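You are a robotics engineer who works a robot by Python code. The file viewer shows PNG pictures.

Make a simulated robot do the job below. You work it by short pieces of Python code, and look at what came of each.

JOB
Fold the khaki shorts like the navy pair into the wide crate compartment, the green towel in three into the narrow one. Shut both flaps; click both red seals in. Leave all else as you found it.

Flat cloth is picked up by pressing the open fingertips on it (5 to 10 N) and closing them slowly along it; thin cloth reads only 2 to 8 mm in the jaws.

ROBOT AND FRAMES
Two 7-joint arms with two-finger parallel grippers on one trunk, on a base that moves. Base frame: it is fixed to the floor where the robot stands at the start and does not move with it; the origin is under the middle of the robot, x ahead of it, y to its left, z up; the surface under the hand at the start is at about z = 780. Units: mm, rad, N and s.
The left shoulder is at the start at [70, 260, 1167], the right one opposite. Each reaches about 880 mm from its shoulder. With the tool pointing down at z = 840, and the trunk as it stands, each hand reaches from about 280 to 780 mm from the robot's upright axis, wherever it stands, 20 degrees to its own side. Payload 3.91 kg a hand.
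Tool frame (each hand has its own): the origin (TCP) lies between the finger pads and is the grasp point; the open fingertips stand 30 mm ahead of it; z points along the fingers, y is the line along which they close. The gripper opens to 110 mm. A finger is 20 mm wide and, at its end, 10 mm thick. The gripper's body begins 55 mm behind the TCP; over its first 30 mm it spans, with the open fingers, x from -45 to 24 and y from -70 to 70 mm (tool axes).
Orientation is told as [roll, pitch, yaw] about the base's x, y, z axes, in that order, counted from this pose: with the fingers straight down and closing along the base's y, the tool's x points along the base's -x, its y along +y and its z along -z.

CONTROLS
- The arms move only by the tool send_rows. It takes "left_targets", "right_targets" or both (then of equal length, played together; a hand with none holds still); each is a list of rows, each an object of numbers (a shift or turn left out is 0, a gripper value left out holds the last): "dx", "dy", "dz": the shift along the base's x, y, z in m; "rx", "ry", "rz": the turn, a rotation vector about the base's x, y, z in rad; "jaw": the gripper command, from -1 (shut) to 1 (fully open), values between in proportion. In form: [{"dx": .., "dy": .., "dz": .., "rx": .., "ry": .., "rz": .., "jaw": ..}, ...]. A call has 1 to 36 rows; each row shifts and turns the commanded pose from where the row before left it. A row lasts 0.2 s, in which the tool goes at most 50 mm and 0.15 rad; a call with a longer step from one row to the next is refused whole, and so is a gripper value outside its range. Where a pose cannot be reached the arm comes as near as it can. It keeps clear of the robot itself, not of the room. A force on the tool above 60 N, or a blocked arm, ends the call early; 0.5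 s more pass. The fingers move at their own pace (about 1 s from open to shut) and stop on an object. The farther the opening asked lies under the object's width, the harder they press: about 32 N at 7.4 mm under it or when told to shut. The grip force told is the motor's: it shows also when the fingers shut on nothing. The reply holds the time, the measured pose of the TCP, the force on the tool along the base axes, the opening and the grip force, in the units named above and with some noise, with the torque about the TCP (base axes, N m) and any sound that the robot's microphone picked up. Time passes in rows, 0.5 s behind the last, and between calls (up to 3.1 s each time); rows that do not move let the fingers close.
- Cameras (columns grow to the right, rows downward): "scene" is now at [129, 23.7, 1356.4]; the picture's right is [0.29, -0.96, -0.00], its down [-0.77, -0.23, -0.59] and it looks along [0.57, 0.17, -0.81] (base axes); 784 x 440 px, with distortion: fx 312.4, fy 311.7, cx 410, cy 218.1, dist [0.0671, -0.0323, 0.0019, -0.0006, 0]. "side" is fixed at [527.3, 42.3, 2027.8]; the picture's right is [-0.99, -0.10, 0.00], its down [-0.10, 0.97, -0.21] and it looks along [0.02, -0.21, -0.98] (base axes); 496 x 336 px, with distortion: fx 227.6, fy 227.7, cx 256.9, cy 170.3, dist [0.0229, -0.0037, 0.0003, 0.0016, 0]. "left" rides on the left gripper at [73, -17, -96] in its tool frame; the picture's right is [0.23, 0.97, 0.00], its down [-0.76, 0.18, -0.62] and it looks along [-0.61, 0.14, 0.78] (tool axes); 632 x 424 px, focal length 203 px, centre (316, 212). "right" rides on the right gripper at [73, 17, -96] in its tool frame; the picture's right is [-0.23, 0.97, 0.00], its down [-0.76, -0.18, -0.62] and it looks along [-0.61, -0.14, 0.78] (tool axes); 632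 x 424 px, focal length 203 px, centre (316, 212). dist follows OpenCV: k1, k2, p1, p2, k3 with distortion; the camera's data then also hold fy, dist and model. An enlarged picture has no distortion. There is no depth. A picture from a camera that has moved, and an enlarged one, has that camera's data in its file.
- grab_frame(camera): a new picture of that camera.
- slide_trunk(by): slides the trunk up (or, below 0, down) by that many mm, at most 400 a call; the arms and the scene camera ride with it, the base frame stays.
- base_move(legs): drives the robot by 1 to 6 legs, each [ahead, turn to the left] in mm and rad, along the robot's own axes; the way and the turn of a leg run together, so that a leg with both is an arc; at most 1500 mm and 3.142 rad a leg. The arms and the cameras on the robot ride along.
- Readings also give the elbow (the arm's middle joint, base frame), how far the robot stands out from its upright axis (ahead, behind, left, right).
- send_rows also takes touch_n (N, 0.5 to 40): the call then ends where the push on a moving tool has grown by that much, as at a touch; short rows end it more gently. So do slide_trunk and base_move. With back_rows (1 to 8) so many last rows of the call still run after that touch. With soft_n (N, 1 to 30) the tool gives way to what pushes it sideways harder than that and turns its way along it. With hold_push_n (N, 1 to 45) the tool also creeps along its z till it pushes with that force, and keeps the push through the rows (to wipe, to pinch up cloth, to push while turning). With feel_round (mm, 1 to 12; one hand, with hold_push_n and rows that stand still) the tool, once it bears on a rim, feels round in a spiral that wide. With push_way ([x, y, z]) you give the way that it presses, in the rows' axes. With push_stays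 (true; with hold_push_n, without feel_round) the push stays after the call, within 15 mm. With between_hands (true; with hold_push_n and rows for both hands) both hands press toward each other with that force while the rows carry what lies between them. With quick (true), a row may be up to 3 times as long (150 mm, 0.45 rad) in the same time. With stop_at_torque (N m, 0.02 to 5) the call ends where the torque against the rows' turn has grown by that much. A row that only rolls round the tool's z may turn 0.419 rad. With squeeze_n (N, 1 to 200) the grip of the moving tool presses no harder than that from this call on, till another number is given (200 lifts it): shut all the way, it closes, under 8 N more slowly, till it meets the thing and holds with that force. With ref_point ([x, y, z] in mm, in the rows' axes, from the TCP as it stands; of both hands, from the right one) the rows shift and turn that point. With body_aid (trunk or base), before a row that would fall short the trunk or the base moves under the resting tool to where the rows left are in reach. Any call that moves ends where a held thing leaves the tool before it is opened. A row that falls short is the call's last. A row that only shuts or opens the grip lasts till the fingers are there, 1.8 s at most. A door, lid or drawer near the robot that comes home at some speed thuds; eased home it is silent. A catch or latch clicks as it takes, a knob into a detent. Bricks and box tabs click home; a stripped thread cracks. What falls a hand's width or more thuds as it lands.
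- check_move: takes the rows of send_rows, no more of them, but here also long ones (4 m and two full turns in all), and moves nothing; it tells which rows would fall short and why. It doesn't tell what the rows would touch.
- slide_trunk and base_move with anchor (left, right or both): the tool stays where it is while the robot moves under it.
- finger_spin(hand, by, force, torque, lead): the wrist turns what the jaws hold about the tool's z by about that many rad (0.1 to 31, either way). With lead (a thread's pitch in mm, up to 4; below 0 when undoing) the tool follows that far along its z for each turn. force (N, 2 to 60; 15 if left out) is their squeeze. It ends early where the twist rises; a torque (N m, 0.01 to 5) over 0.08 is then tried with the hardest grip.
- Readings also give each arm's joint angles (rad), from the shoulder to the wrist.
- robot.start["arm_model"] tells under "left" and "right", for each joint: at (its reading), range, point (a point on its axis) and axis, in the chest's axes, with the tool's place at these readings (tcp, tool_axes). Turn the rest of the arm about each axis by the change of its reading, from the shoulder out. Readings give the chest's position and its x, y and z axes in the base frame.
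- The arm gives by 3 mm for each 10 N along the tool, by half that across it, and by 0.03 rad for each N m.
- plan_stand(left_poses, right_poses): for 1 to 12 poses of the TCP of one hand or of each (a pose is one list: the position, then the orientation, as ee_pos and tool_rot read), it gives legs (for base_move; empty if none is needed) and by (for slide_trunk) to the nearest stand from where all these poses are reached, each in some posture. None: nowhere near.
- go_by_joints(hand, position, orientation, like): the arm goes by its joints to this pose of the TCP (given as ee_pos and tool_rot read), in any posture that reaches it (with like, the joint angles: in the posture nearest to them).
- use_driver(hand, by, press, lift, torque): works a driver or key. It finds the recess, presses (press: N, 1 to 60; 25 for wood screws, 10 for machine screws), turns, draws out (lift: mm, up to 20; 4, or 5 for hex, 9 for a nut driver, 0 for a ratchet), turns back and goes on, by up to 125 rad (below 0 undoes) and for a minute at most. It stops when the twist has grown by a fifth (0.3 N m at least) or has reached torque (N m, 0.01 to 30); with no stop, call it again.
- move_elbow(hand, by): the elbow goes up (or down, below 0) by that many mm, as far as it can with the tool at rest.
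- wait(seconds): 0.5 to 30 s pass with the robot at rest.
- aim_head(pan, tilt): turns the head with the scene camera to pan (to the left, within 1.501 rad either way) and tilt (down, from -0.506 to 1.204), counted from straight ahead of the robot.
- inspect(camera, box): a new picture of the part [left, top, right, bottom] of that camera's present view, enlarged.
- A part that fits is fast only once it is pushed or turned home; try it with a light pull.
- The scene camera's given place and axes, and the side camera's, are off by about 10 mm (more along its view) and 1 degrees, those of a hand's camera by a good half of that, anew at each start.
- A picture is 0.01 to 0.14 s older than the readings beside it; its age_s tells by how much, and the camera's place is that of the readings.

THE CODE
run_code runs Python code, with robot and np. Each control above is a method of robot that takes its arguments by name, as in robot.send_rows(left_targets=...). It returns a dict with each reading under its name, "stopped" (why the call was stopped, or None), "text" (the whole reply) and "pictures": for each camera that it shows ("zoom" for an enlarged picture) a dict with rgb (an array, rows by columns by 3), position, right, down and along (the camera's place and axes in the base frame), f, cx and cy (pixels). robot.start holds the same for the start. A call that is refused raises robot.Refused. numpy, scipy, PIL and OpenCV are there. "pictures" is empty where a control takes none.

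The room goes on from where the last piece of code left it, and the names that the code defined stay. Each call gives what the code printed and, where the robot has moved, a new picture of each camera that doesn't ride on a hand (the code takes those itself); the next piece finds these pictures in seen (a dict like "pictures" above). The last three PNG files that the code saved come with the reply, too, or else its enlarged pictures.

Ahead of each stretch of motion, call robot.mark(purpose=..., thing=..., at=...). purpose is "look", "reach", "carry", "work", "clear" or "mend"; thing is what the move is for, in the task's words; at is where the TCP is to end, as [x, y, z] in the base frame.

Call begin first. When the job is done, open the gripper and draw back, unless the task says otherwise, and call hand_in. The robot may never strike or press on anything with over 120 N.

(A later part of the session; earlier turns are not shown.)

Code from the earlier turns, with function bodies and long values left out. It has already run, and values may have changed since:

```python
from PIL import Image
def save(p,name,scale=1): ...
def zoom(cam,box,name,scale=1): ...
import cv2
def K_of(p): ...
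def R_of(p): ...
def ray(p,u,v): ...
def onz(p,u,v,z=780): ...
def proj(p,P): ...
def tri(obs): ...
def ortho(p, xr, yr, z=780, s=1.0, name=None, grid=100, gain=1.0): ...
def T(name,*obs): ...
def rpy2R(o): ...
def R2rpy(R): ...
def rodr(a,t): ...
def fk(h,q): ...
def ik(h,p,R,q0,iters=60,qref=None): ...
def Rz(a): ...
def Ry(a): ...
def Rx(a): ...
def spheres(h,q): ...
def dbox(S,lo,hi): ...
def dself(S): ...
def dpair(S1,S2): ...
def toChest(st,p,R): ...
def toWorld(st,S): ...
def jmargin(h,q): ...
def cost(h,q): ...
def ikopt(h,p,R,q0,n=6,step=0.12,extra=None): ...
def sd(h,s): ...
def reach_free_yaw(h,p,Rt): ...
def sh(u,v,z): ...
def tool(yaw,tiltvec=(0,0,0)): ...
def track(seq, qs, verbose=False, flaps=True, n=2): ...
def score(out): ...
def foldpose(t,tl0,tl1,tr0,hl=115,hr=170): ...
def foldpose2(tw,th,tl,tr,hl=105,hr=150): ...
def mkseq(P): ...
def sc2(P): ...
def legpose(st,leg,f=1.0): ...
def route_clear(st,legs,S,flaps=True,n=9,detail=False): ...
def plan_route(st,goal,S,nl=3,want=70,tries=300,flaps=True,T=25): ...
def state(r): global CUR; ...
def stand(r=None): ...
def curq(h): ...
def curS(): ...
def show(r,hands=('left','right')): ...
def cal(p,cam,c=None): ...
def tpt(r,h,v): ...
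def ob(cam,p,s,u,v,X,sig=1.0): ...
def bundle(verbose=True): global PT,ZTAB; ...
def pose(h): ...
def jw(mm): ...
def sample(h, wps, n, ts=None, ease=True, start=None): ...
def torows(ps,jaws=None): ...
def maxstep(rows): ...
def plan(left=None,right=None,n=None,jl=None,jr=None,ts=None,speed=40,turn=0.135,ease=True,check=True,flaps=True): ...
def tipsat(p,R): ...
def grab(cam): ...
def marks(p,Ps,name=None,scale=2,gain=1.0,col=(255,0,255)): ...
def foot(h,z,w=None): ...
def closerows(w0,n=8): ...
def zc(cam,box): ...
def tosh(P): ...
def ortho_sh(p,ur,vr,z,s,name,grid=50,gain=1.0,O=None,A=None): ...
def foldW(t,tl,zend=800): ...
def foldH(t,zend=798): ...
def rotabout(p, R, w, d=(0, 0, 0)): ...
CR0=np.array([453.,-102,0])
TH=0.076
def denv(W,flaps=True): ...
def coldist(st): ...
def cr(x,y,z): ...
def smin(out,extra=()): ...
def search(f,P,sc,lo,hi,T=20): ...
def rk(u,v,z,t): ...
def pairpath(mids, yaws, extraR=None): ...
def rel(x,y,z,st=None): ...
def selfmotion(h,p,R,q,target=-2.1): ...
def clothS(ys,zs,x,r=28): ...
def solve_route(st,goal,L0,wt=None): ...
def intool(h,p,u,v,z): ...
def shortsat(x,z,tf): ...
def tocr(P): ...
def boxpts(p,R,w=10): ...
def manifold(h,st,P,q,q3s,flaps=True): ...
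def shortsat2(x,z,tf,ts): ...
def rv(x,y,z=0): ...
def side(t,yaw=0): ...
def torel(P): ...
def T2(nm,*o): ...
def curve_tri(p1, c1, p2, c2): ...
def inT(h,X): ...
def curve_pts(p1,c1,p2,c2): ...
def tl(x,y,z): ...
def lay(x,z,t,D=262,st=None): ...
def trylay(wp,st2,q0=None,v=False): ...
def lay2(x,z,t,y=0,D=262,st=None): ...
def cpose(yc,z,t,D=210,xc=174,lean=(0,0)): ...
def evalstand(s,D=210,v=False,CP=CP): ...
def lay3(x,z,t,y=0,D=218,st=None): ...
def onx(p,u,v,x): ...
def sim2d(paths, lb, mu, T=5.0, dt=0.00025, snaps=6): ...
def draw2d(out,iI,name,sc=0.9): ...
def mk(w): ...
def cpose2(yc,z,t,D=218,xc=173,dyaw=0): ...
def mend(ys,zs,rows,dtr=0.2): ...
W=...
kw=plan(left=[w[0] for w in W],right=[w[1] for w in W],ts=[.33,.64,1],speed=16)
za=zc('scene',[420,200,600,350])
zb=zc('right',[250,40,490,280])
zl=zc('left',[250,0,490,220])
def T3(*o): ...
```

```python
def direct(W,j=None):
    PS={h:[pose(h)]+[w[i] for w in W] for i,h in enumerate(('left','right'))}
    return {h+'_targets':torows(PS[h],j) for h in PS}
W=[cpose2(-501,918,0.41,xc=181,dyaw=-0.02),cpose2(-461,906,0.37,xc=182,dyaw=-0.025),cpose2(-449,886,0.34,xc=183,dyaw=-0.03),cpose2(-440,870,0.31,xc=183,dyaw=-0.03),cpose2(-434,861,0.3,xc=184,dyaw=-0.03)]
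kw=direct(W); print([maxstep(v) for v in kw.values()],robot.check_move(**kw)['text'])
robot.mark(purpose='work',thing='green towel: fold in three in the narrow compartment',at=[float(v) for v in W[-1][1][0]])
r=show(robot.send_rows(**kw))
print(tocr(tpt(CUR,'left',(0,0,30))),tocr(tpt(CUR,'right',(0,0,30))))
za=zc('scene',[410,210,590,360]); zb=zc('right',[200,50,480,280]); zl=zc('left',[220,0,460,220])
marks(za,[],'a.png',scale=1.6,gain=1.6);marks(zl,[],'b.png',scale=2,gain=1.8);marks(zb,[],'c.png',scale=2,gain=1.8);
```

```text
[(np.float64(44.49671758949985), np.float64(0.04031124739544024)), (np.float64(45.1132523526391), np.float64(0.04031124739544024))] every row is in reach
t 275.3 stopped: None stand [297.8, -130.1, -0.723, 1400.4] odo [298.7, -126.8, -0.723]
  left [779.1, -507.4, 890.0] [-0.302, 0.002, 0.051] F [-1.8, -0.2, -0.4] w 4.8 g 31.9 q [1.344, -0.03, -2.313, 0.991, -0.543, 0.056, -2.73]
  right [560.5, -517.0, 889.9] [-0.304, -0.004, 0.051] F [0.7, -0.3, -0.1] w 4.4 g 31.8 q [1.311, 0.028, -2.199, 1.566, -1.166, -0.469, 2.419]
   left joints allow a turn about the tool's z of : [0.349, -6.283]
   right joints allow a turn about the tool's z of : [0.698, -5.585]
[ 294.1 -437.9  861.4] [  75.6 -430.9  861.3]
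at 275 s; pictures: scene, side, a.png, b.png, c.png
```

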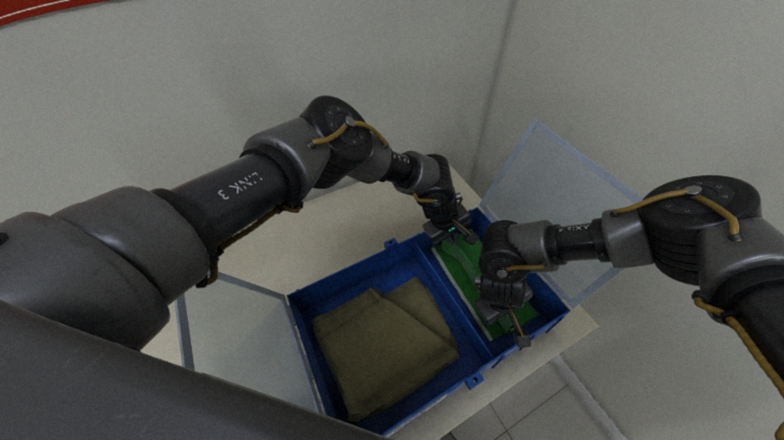

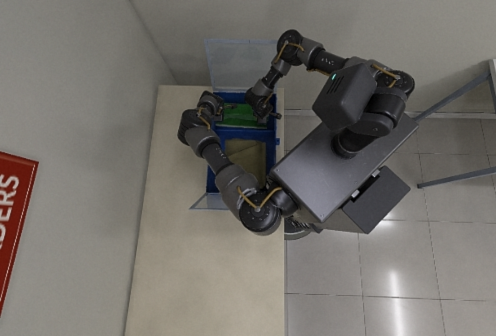

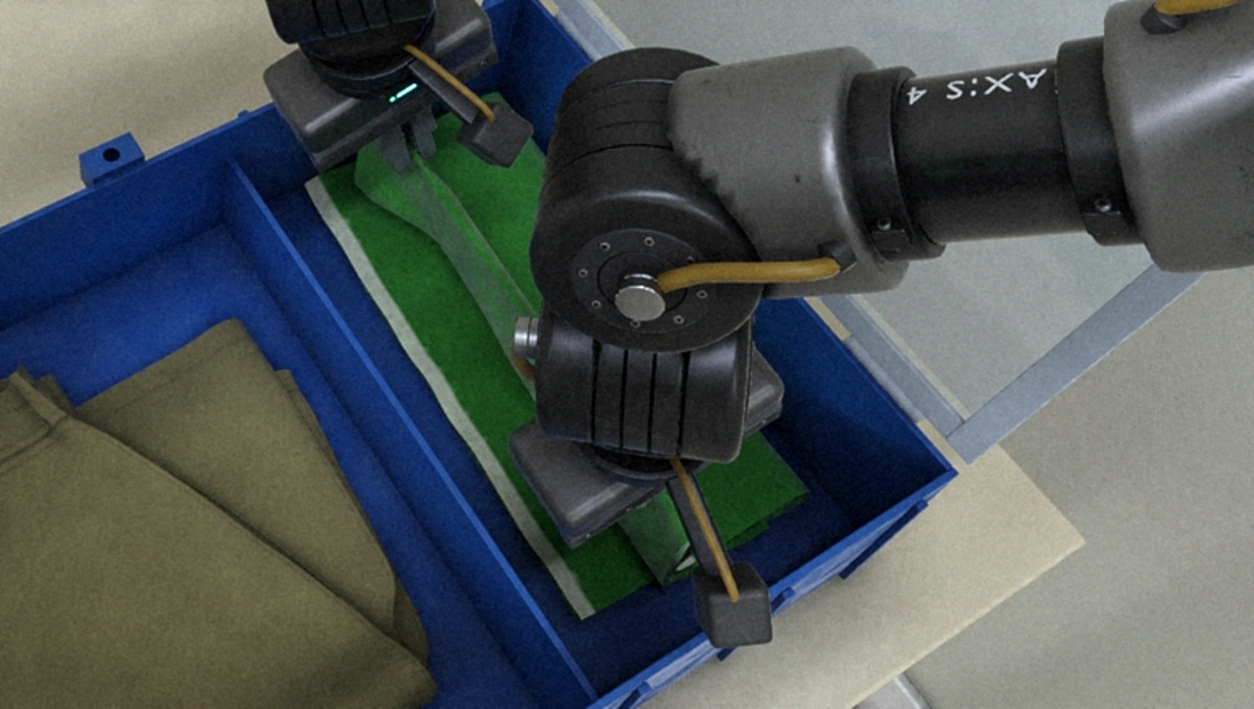

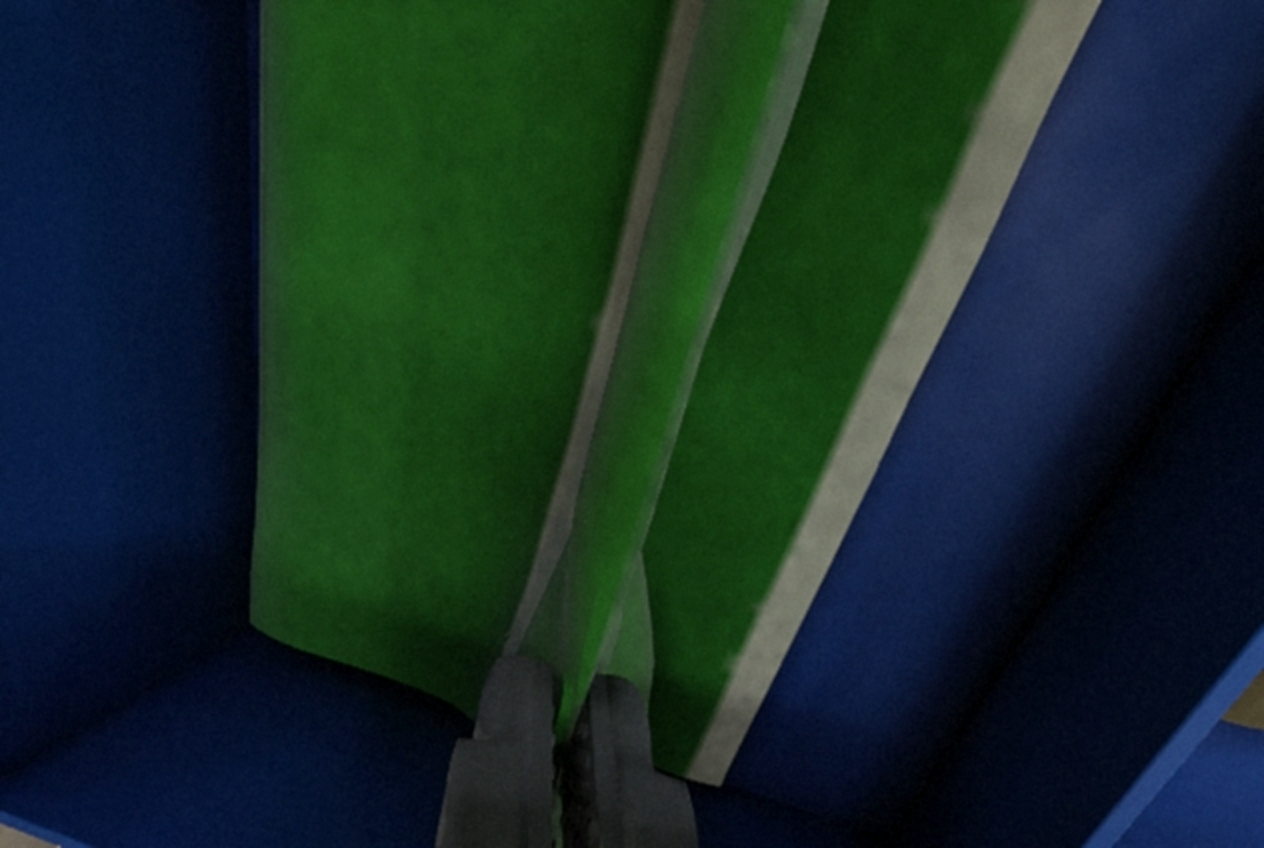

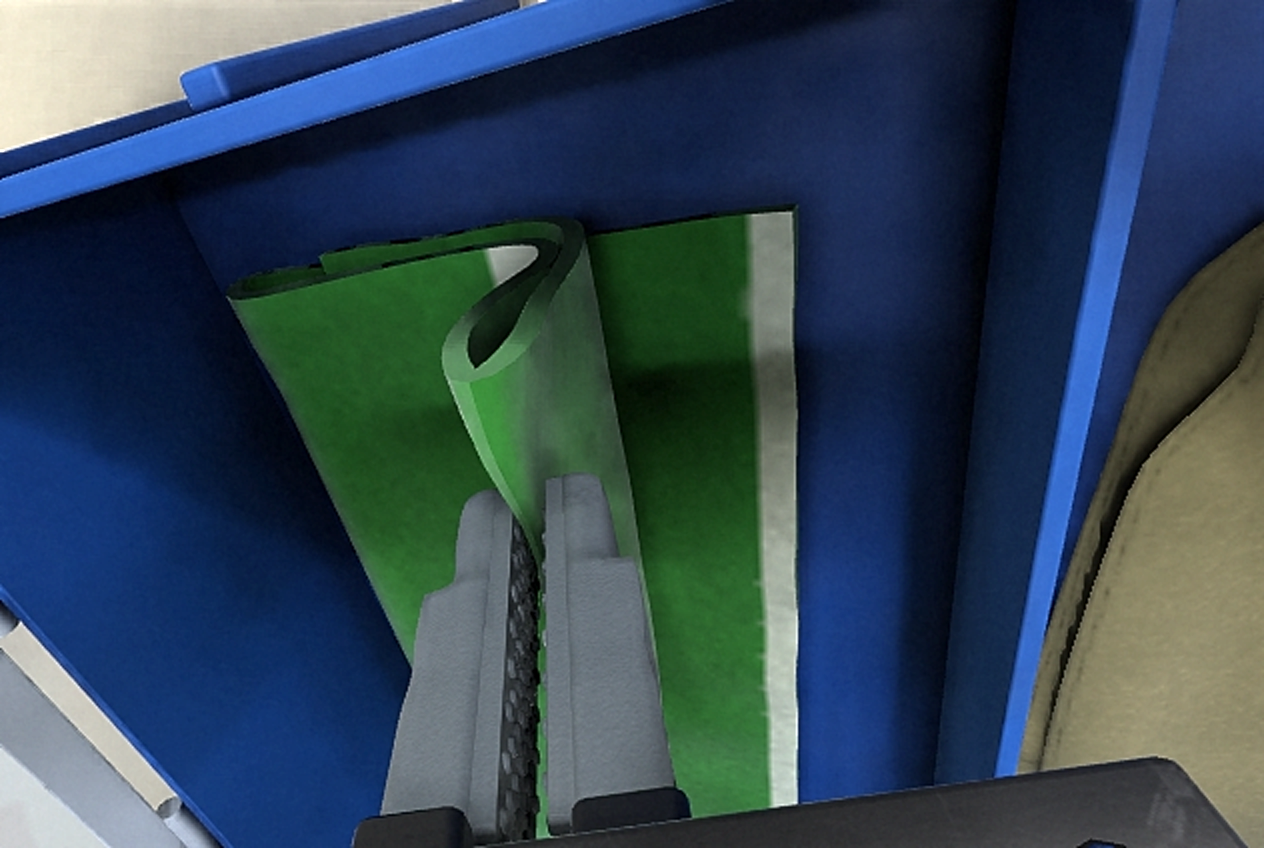

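```python
print('I end',tocr(onz(zb,161,128,793)),'fold near',tocr(onz(zb,114,146,798)),'O end',tocr(onz(zb,399,103,788)))
print('fold far',tocr(onz(zl,125,312,800)),'fold mid',tocr(onz(zl,130,20,800)),'O far',tocr(onz(zl,362,392,788)))
print('I end',T3((zb,161,128),(za,768/1.6,528/1.6)),'fold',T3((zb,114,146),(za,808/1.6,491/1.6)))
zc_=zc('scene',[455,225,515,275]); marks(zc_,[],'a.png',scale=1.5,gain=2.0)
zs=zc('side',[200,80,290,140]); marks(zs,[],'b.png',scale=2,gain=1.6);
```

```text
I end [  35.2 -502.6  793. ] fold near [  38.  -532.5  798. ] O end [  46.  -386.2  788. ]
fold far [ 333.8 -542.1  800. ] fold mid [ 210.3 -535.9  800. ] O far [ 340.5 -399.5  788. ]
I end (array([  35., -505.,  790.]), array([0.7, 0.7])) fold (array([  39., -536.,  794.]), array([0.1, 0.1]))
at 275 s; pictures: a.png, b.png
```

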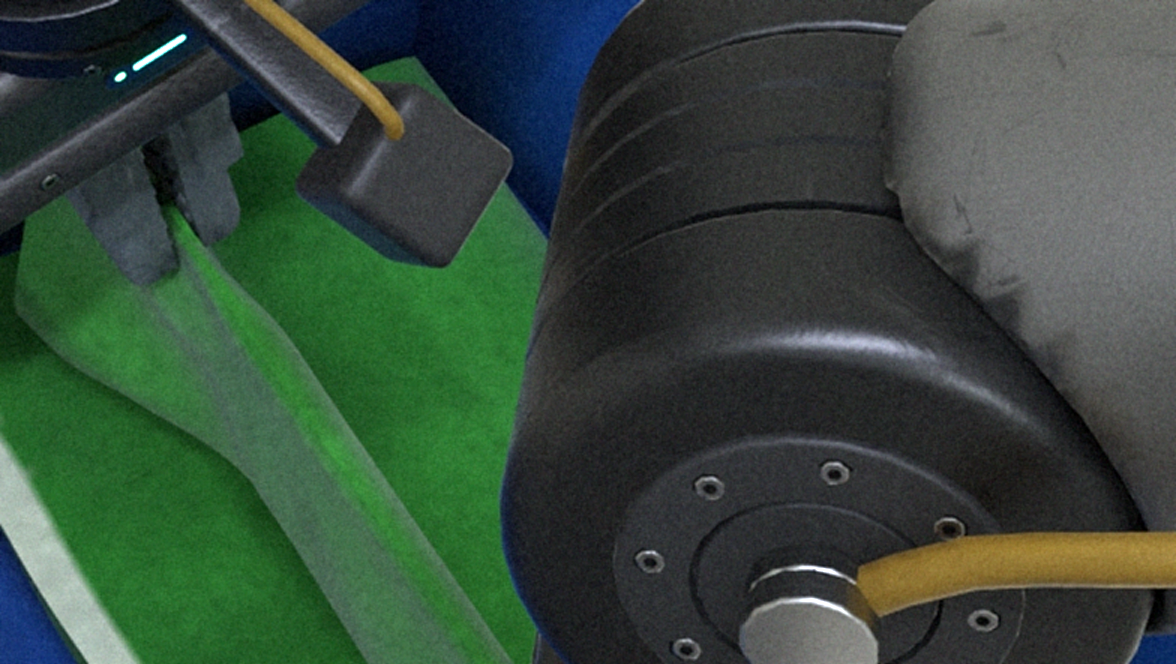

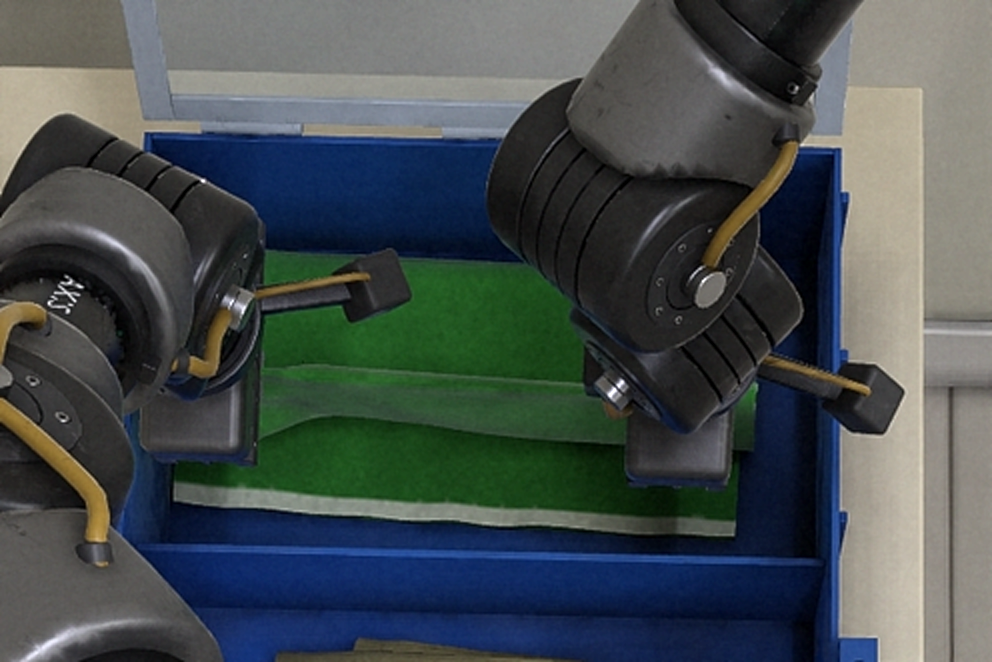

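```python
pr=grab('right'); p,R=pose('right')
def ontool(pic,u,v,x,h):
    p,R=pose(h); w=R.T@ray(pic,u,v); o=R.T@(np.array(pic['position'])-p); return np.round(o+w*(x-o[0])/w[0],1)
for uv in ((634,358),(660,358),(668,400),(682,403),(697,530),(710,535),(636,530)):
    print(uv,ontool(pr,uv[0]/2-.25,uv[1]/2-.25,10,'right'))
for uv in ((962,511),(1088,650),(303,599),(222,727)):
    print(uv,ontool(pr,uv[0]/2-.25,uv[1]/2-.25,24,'right'))
print('divider',tocr(onz(zb,1125/2,400/2,866)),tocr(onz(zb,1090/2,400/2,866)),tocr(onz(zb,1008/2,100/2,784)),tocr(onz(zb,950/2,650/2,784)))
```

```text
(634, 358) [10.   3.7 31.7]
(660, 358) [10.  12.5 28.2]
(668, 400) [10.  13.4  3.9]
(682, 403) [10.  17.1  1.2]
(697, 530) [ 10.   15.9 -41.1]
(710, 535) [ 10.   18.2 -42.7]
(636, 530) [ 10.    3.7 -39. ]
(962, 511) [ 24.   52.6 -54.4]
(1088, 650) [ 24.   53.8 -72.6]
(303, 599) [ 24.  -52.6 -54.1]
(222, 727) [ 24.  -52.1 -72.6]
divider [  56.  -343.4  866. ] [  55.6 -347.2  866. ] [  35.4 -348.2  784. ] [ 181.1 -347.7  784. ]
at 275 s; pictures: none, as the robot has not moved
```

```python
W=[cpose2(-412,836,0.27,xc=183,dyaw=-0.03),cpose2(-397,811,0.24,xc=182.5,dyaw=-0.03)]
kw=plan(left=[w[0] for w in W],right=[w[1] for w in W],ts=[.5,1],speed=12)
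robot.mark(purpose='work',thing='green towel: fold in three in the narrow compartment',at=[float(v) for v in W[-1][1][0]])
r=show(robot.send_rows(**kw))
print(tocr(tpt(CUR,'left',(0,0,30))),tocr(tpt(CUR,'right',(0,0,30))))
za=zc('scene',[400,210,580,360]); zb=zc('right',[150,50,480,300]); zl=zc('left',[150,0,480,240])
marks(za,[],'a.png',scale=1.6,gain=1.6);marks(zl,[],'b.png',scale=2,gain=1.8);marks(zb,[],'c.png',scale=2,gain=1.8);
```

```text
rows 7 step [11.36, 0.01]  | left err0 jm0.18 self41 crate 1 | right err0 jm0.28 self40 crate 4 pair 66
  check: every row is in reach
t 277.2 stopped: None stand [297.6, -130.4, -0.723, 1401.5] odo [298.7, -126.8, -0.723]
  left [773.4, -472.2, 840.1] [-0.23, 0.002, 0.044] F [-1.8, 0.3, 0.4] w 4.8 g 32.0 q [1.253, -0.038, -2.363, 0.927, -0.536, 0.07, -2.758]
  right [555.3, -482.6, 840.0] [-0.239, 0.003, 0.038] F [0.6, 0.1, 0.2] w 4.4 g 32.3 q [1.171, 0.007, -2.164, 1.435, -1.108, -0.499, 2.323]
   left joints allow a turn about the tool's z of : [0.349, -6.283]
   right joints allow a turn about the tool's z of : [1.047, -5.411]
[ 291.1 -400.3  810.9] [  72.7 -394.4  810.9]
at 277 s; pictures: scene, side, a.png, b.png, c.png
```

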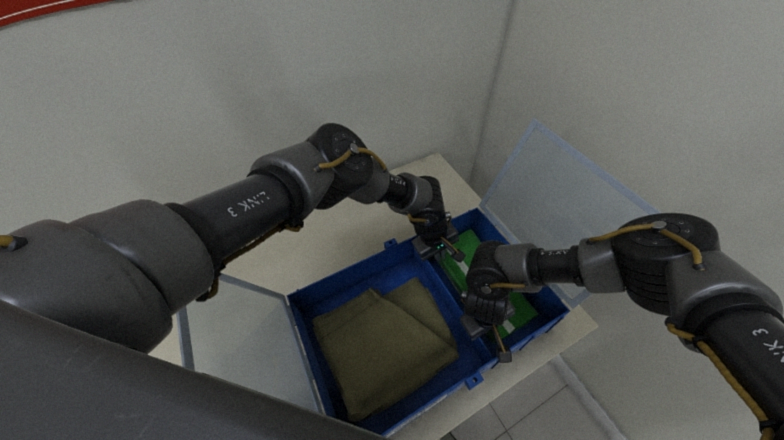

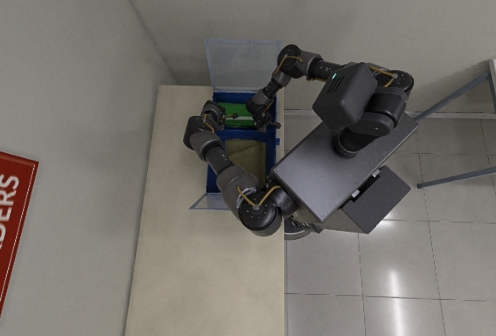

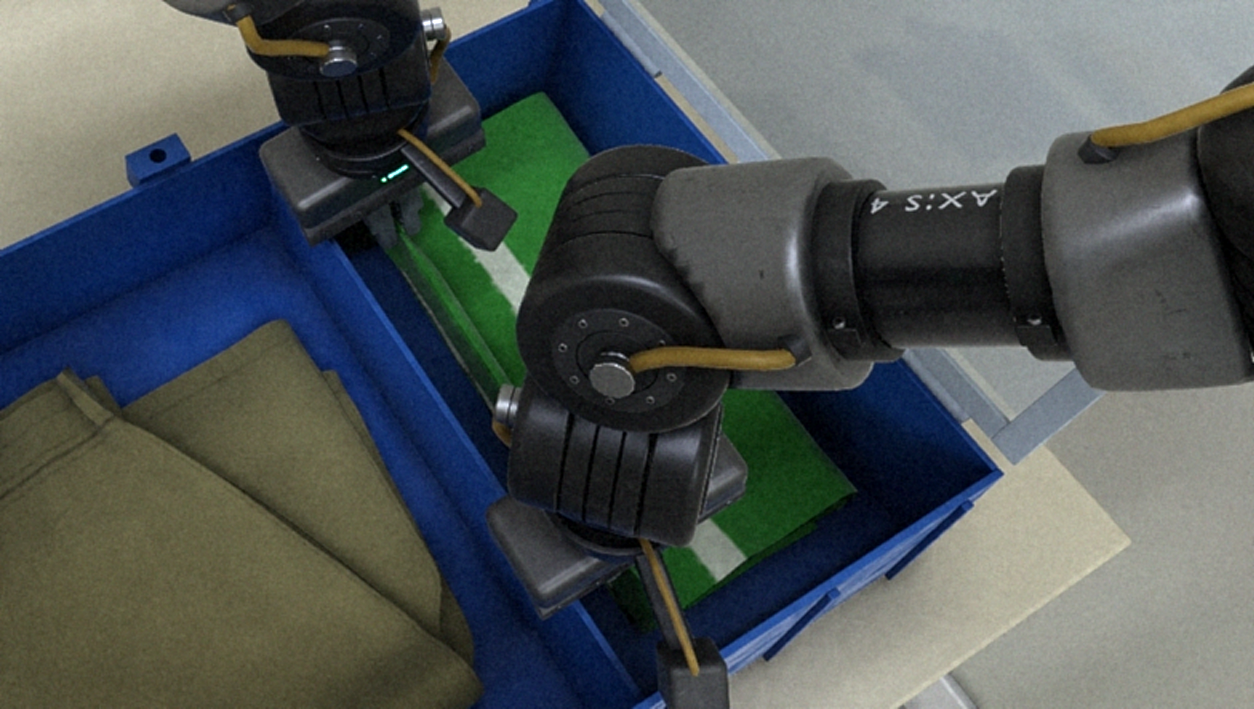

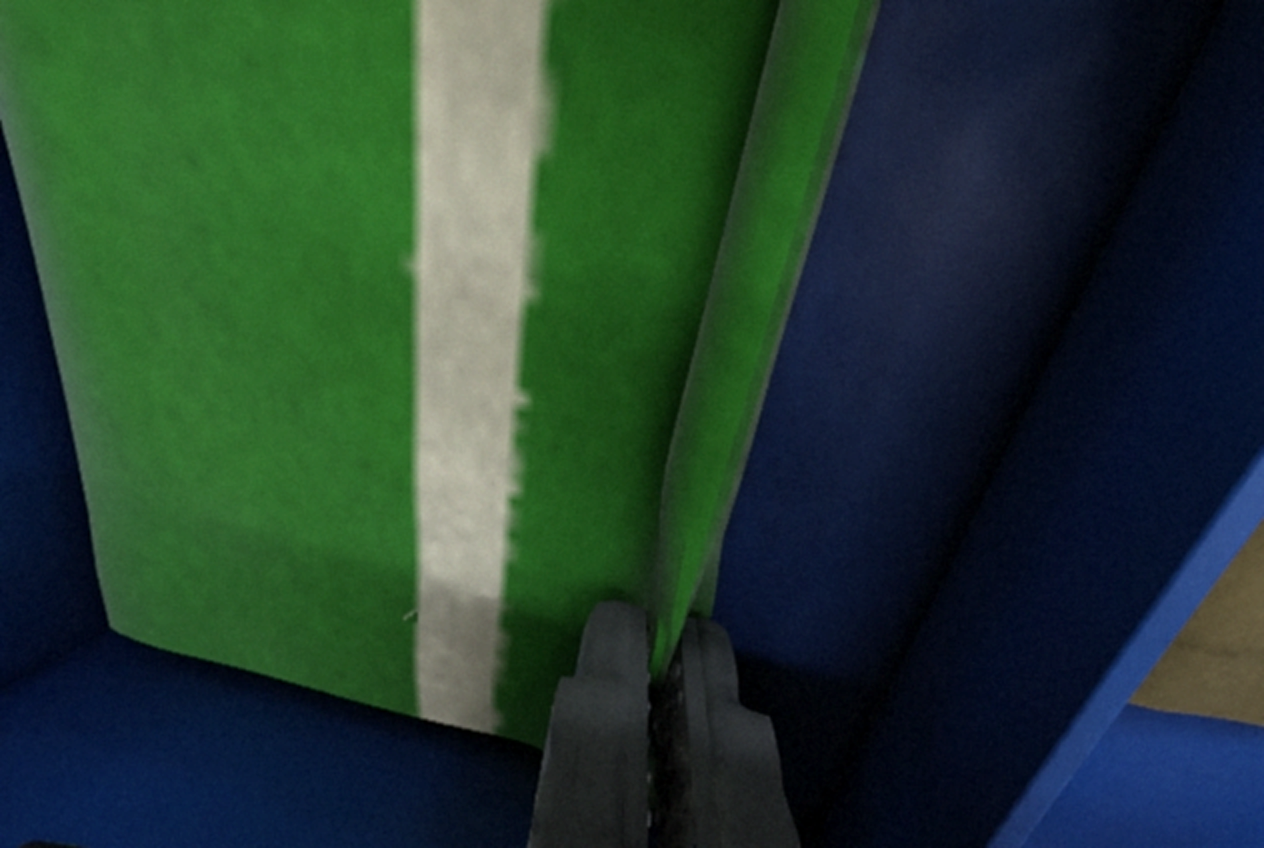

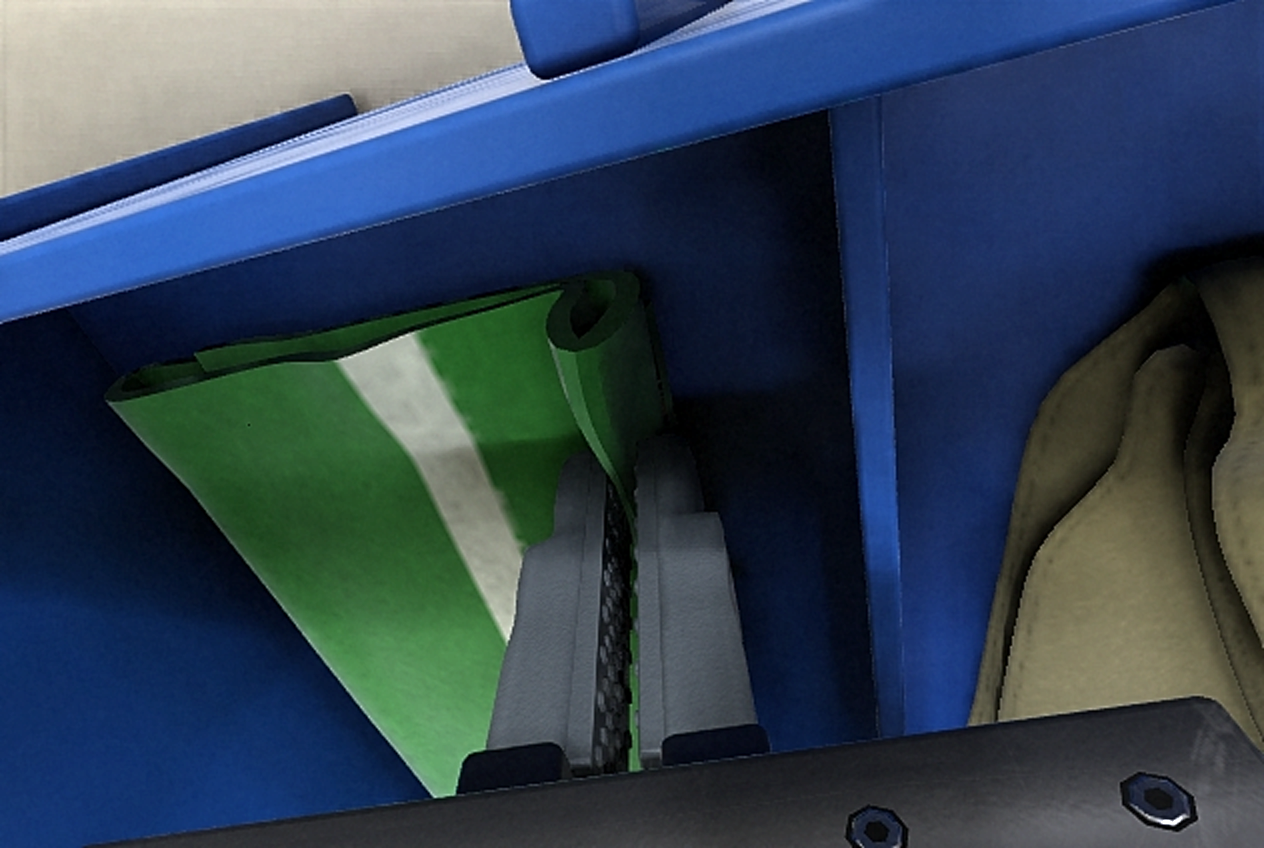

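```python
W=[cpose2(-394,811,0.2,xc=182,dyaw=-0.025),cpose2(-387,812,0.05,xc=181.5,dyaw=-0.012),cpose2(-377,814,-0.14,xc=181,dyaw=0),cpose2(-375,832,-0.15,xc=181,dyaw=0),cpose2(-385,900,-0.05,xc=181,dyaw=0.05),cpose2(-385,1010,0,xc=170,dyaw=0.3,D=230)]
n=20; jaws=[jw(17)]*13+[jw(30)]*7
kw=plan(left=[w[0] for w in W],right=[w[1] for w in W],ts=[.12,.26,.42,.54,.74,1],n=n,jl=jaws,jr=jaws)
# fine check of the fingers against the divider
for h in ('left','right'):
    ps_=sample(h,[w[0 if h=='left' else 1] for w in W],n,[.12,.26,.42,.54,.74,1]); o=[]
    for i,(p,R) in enumerate(ps_):
        w=17 if i<14 else 30
        pts=np.array([[x,w/2+t,z] for x in (-10,10) for t,z in [(11,30),(11,4),(15,2),(15,-10),(15,-20),(15,-30),(15,-41),(18,-43),(18,-54)]]+[[x,y,-54] for x in (-25,24) for y in (20,35,53)])
        C=np.array([tocr(p+R@v) for v in pts]); k=C[:,2]<869
        o.append(round(-350-C[k,1].max()) if k.any() else 99)
    print(h,o)
```

```text
rows 20 step [24.23, 0.07]  | left err22 jm0.04 self2 crate -1 | right err0 jm0.37 self40 crate 4 pair 61
  check: left hand would fall short: row 9 (row 9: joint 3 at its end (1 is at the shoulder); short by 2.0 mm and 0.07 rad; another posture of the arm reaches the last pose; with body_aid the robot looks for a place from which the rows are in reach)
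left [13, 13, 13, 12, 12, 12, 12, 11, 9, 7, 6, 6, 7, 99, 99, 99, 99, 99, 99, 99, 99]
right [7, 7, 6, 6, 6, 8, 9, 10, 9, 7, 6, 6, 10, 99, 99, 99, 99, 99, 99, 99, 99]
at 277 s; pictures: scene, side
```

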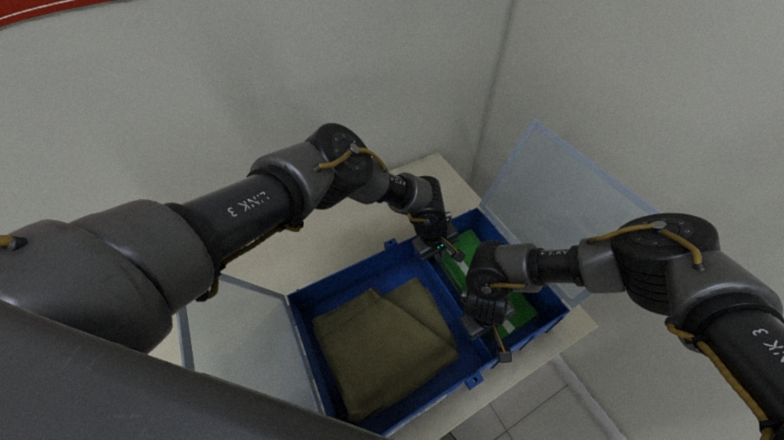

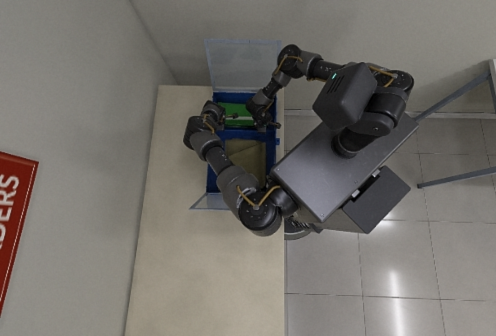

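```python
WL=[cpose2(-394,811,0.2,xc=182,dyaw=-0.025),cpose2(-388,812,0.12,xc=181.5,dyaw=-0.012),cpose2(-382,814,0.05,xc=181,dyaw=0),cpose2(-381,832,0.04,xc=181,dyaw=0),cpose2(-390,900,0.04,xc=181,dyaw=0.05),cpose2(-385,1010,0.04,xc=170,dyaw=0.3,D=230)]
WR=[cpose2(-394,811,0.2,xc=182,dyaw=-0.025),cpose2(-387,812,0.06,xc=181.5,dyaw=-0.012),cpose2(-378,814,-0.08,xc=181,dyaw=0),cpose2(-377,832,-0.08,xc=181,dyaw=0),cpose2(-385,900,-0.03,xc=181,dyaw=0.05),cpose2(-385,1010,0,xc=170,dyaw=0.3,D=230)]
TS=[.12,.26,.42,.54,.74,1]
kw=plan(left=[w[0] for w in WL],right=[w[1] for w in WR],ts=TS,n=n,jl=jaws,jr=jaws)
for h,W_ in (('left',[w[0] for w in WL]),('right',[w[1] for w in WR])):
    ps_=sample(h,W_,n,TS); o=[]
    for i,(p,R) in enumerate(ps_):
        w=17 if i<14 else 30
        pts=np.array([[x,w/2+t,z] for x in (-10,10) for t,z in [(11,30),(11,4),(15,2),(15,-10),(15,-20),(15,-30),(15,-41),(18,-43),(18,-54)]]+[[x,y,-54] for x in (-25,24) for y in (20,35,53)])
        C=np.array([tocr(p+R@v) for v in pts]); k=C[:,2]<869
        o.append(round(-350-C[k,1].max()) if k.any() else 99)
    print(h,o)
```

```text
rows 20 step [24.09, 0.06]  | left err0 jm0.18 self30 crate 2 | right err0 jm0.37 self40 crate 4 pair 66
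  check: every row is in reach
left [13, 13, 13, 12, 11, 10, 9, 8, 7, 6, 6, 6, 13, 99, 99, 99, 99, 99, 99, 99, 99]
right [7, 7, 6, 6, 6, 7, 9, 9, 8, 7, 6, 6, 11, 99, 99, 99, 99, 99, 99, 99, 99]
at 277 s; pictures: scene, side
```

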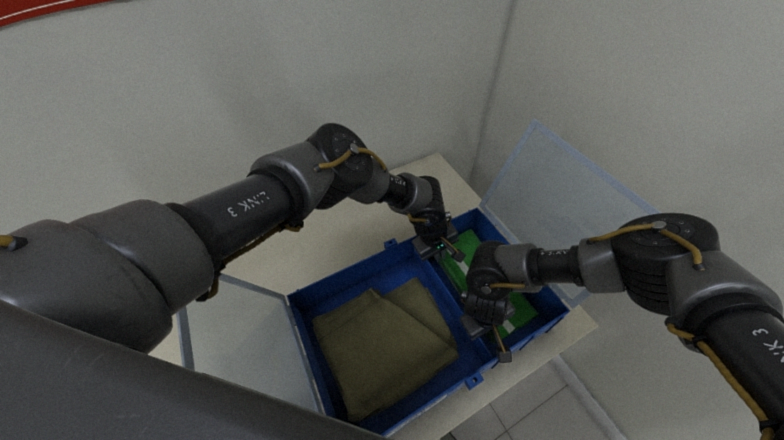

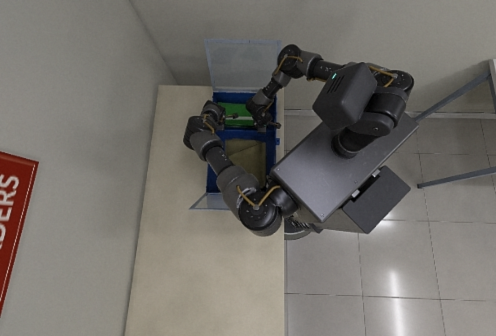

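```python
robot.mark(purpose='clear',thing='green towel',at=[float(v) for v in WR[-2][1][0]])
r=show(robot.send_rows(**{k:v[:16] for k,v in kw.items()}))
print(tocr(tpt(CUR,'left',(0,0,30))),tocr(tpt(CUR,'right',(0,0,30))))
za=zc('scene',[400,210,580,360]); zb=zc('right',[150,50,480,300]); zl=zc('left',[150,0,480,240])
marks(za,[],'a.png',scale=1.6,gain=1.6);marks(zl,[],'b.png',scale=2,gain=1.8);marks(zb,[],'c.png',scale=2,gain=1.8);
```

```text
t 281.3 stopped: None stand [297.6, -129.5, -0.723, 1401.1] odo [298.7, -126.8, -0.723]
  left [767.6, -453.3, 976.9] [-0.049, -0.005, 0.236] F [-0.2, 0.2, -0.1] w 29.6 g 0.1 q [1.548, 0.012, -2.222, 1.269, -0.902, 0.124, -2.433]
  right [551.8, -496.7, 976.6] [0.023, -0.002, 0.244] F [-0.5, 0.4, 0.1] w 30.3 g 0.1 q [1.463, 0.232, -2.026, 1.812, -1.11, -0.195, 2.155]
   left joints allow a turn about the tool's z of : [0.698, -5.76]
   right joints allow a turn about the tool's z of : [0.873, -5.236]
[ 287.4 -375.6  946.9] [  68.5 -400.4  946.6]
at 281 s; pictures: scene, side, a.png, b.png, c.png
```

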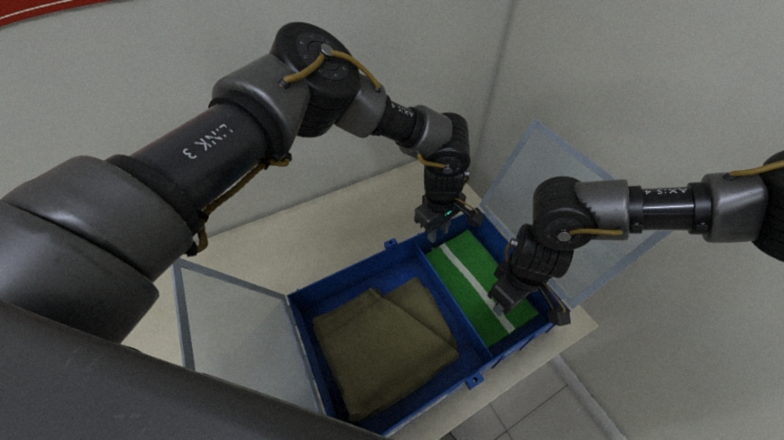

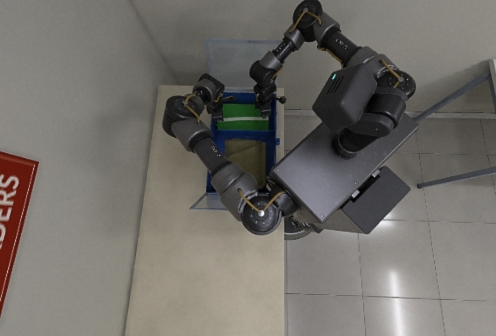

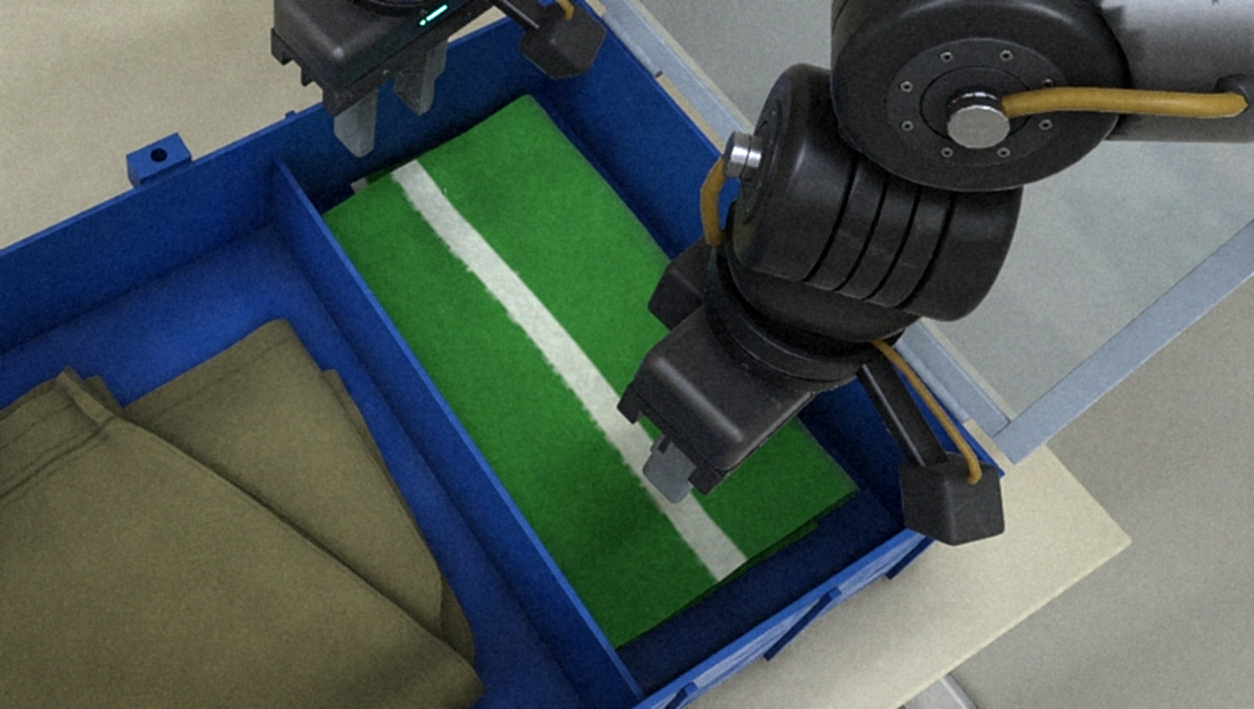

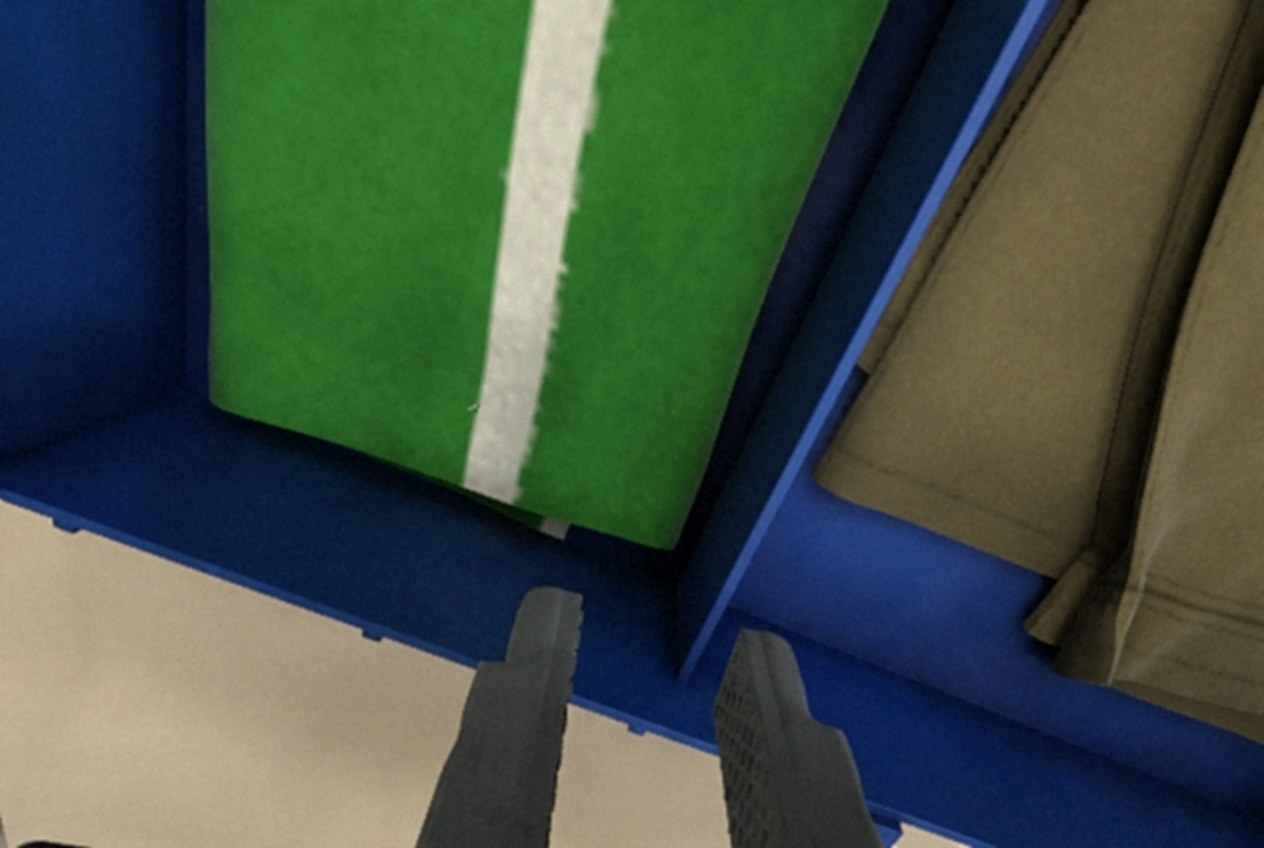

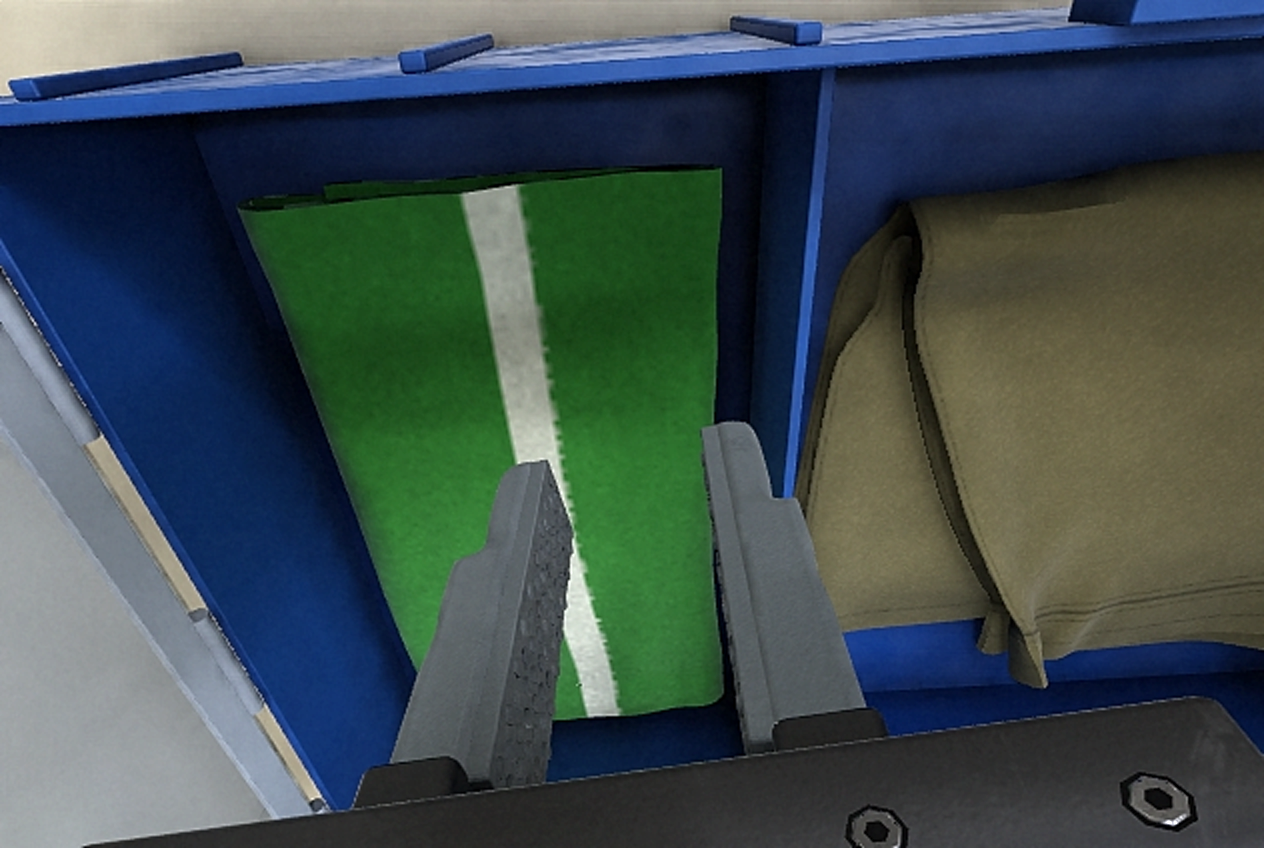

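```python
o1=ortho_sh(zb,(0,350),(-560,-340),797,2.4,None,O=CR0[:2],A=TH,gain=1.8)
o2=ortho_sh(zl,(0,350),(-560,-340),797,2.4,None,O=CR0[:2],A=TH,gain=1.8)
o3=ortho_sh(za,(0,350),(-560,-340),797,2.4,None,O=CR0[:2],A=TH,gain=1.6)
Image.fromarray(np.hstack([o1,o2,o3])).save('a.png')
z1=zc('left',[190,60,410,210]); z2=zc('scene',[420,222,510,290]); 
def sweep(p1,p2,xr,yr,zs,s=2.0,win=21):
    best=[]
    for z in zs:
        a=ortho_sh(p1,xr,yr,z,s,None,grid=0,O=CR0[:2],A=TH)[...,1].astype(np.float32); b=ortho_sh(p2,xr,yr,z,s,None,grid=0,O=CR0[:2],A=TH)[...,1].astype(np.float32)
        hp=lambda im:cv2.GaussianBlur(np.log(im+5),(0,0),1.5)-cv2.GaussianBlur(np.log(im+5),(0,0),7)
        a=hp(a);b=hp(b); g=lambda im:cv2.GaussianBlur(im,(0,0),win*0.6)
        best.append(g(a*b)/np.sqrt(g(a*a)*g(b*b)+1e-12))
    best=np.array(best); return np.array(zs)[best.argmax(0)],best.max(0)
H,Cn=sweep(z1,z2,(190,335),(-545,-360),np.arange(785,825,1.0))
np.set_printoptions(linewidth=200)
print(np.round(H[20::30,20::30]).astype(int)); print(np.round(Cn[20::30,20::30],1))
marks(z2,[],'b.png',scale=1.6,gain=1.8);
```

```text
[[824 787 791 795 799 801 799 799 799 807 802 797]
 [805 798 799 802 801 801 801 802 805 810 813 808]
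 [809 799 800 800 800 799 799 798 799 824 814 809]
 [806 798 799 799 799 800 799 797 797 824 824 820]
 [803 798 798 798 798 800 798 794 792 796 785 824]
 [800 798 798 798 799 798 791 785 794 800 785 824]
 [798 796 792 802 785 824 800 785 799 785 787 786]
 [797 797 791 812 788 824 814 793 819 813 824 785]
 [814 802 800 824 806 786 824 803 785 785 785 785]]
[[ 0.4  0.9  0.9  0.8  0.9  0.9  1.   0.9  0.9  0.8  0.8  0.7]
 [ 0.6  0.8  0.7  0.9  1.   1.   0.8  0.7  0.7  0.7  0.9  0.7]
 [ 0.8  0.6  0.6  0.9  1.   1.   0.8  0.6  0.5  0.8  0.9  0.7]
 [ 0.9  0.6  0.7  0.9  1.   1.   0.8  0.2  0.1  0.2  0.4  0.5]
 [ 0.9  0.6  0.7  0.9  0.9  0.8  0.1  0.1  0.2  0.1 -0.   0.2]
 [ 0.8  0.6  0.3  0.2  0.3  0.2  0.1  0.1  0.1 -0.   0.   0. ]
 [ 0.8  0.2  0.2  0.  -0.1  0.1  0.1  0.1 -0.   0.   0.   0. ]
 [ 0.1  0.1  0.2  0.1  0.   0.   0.   0.   0.   0.   0.   0. ]
 [-0.  -0.   0.   0.   0.   0.   0.   0.   0.   0.   0.   0. ]]
at 281 s; pictures: a.png, b.png
```

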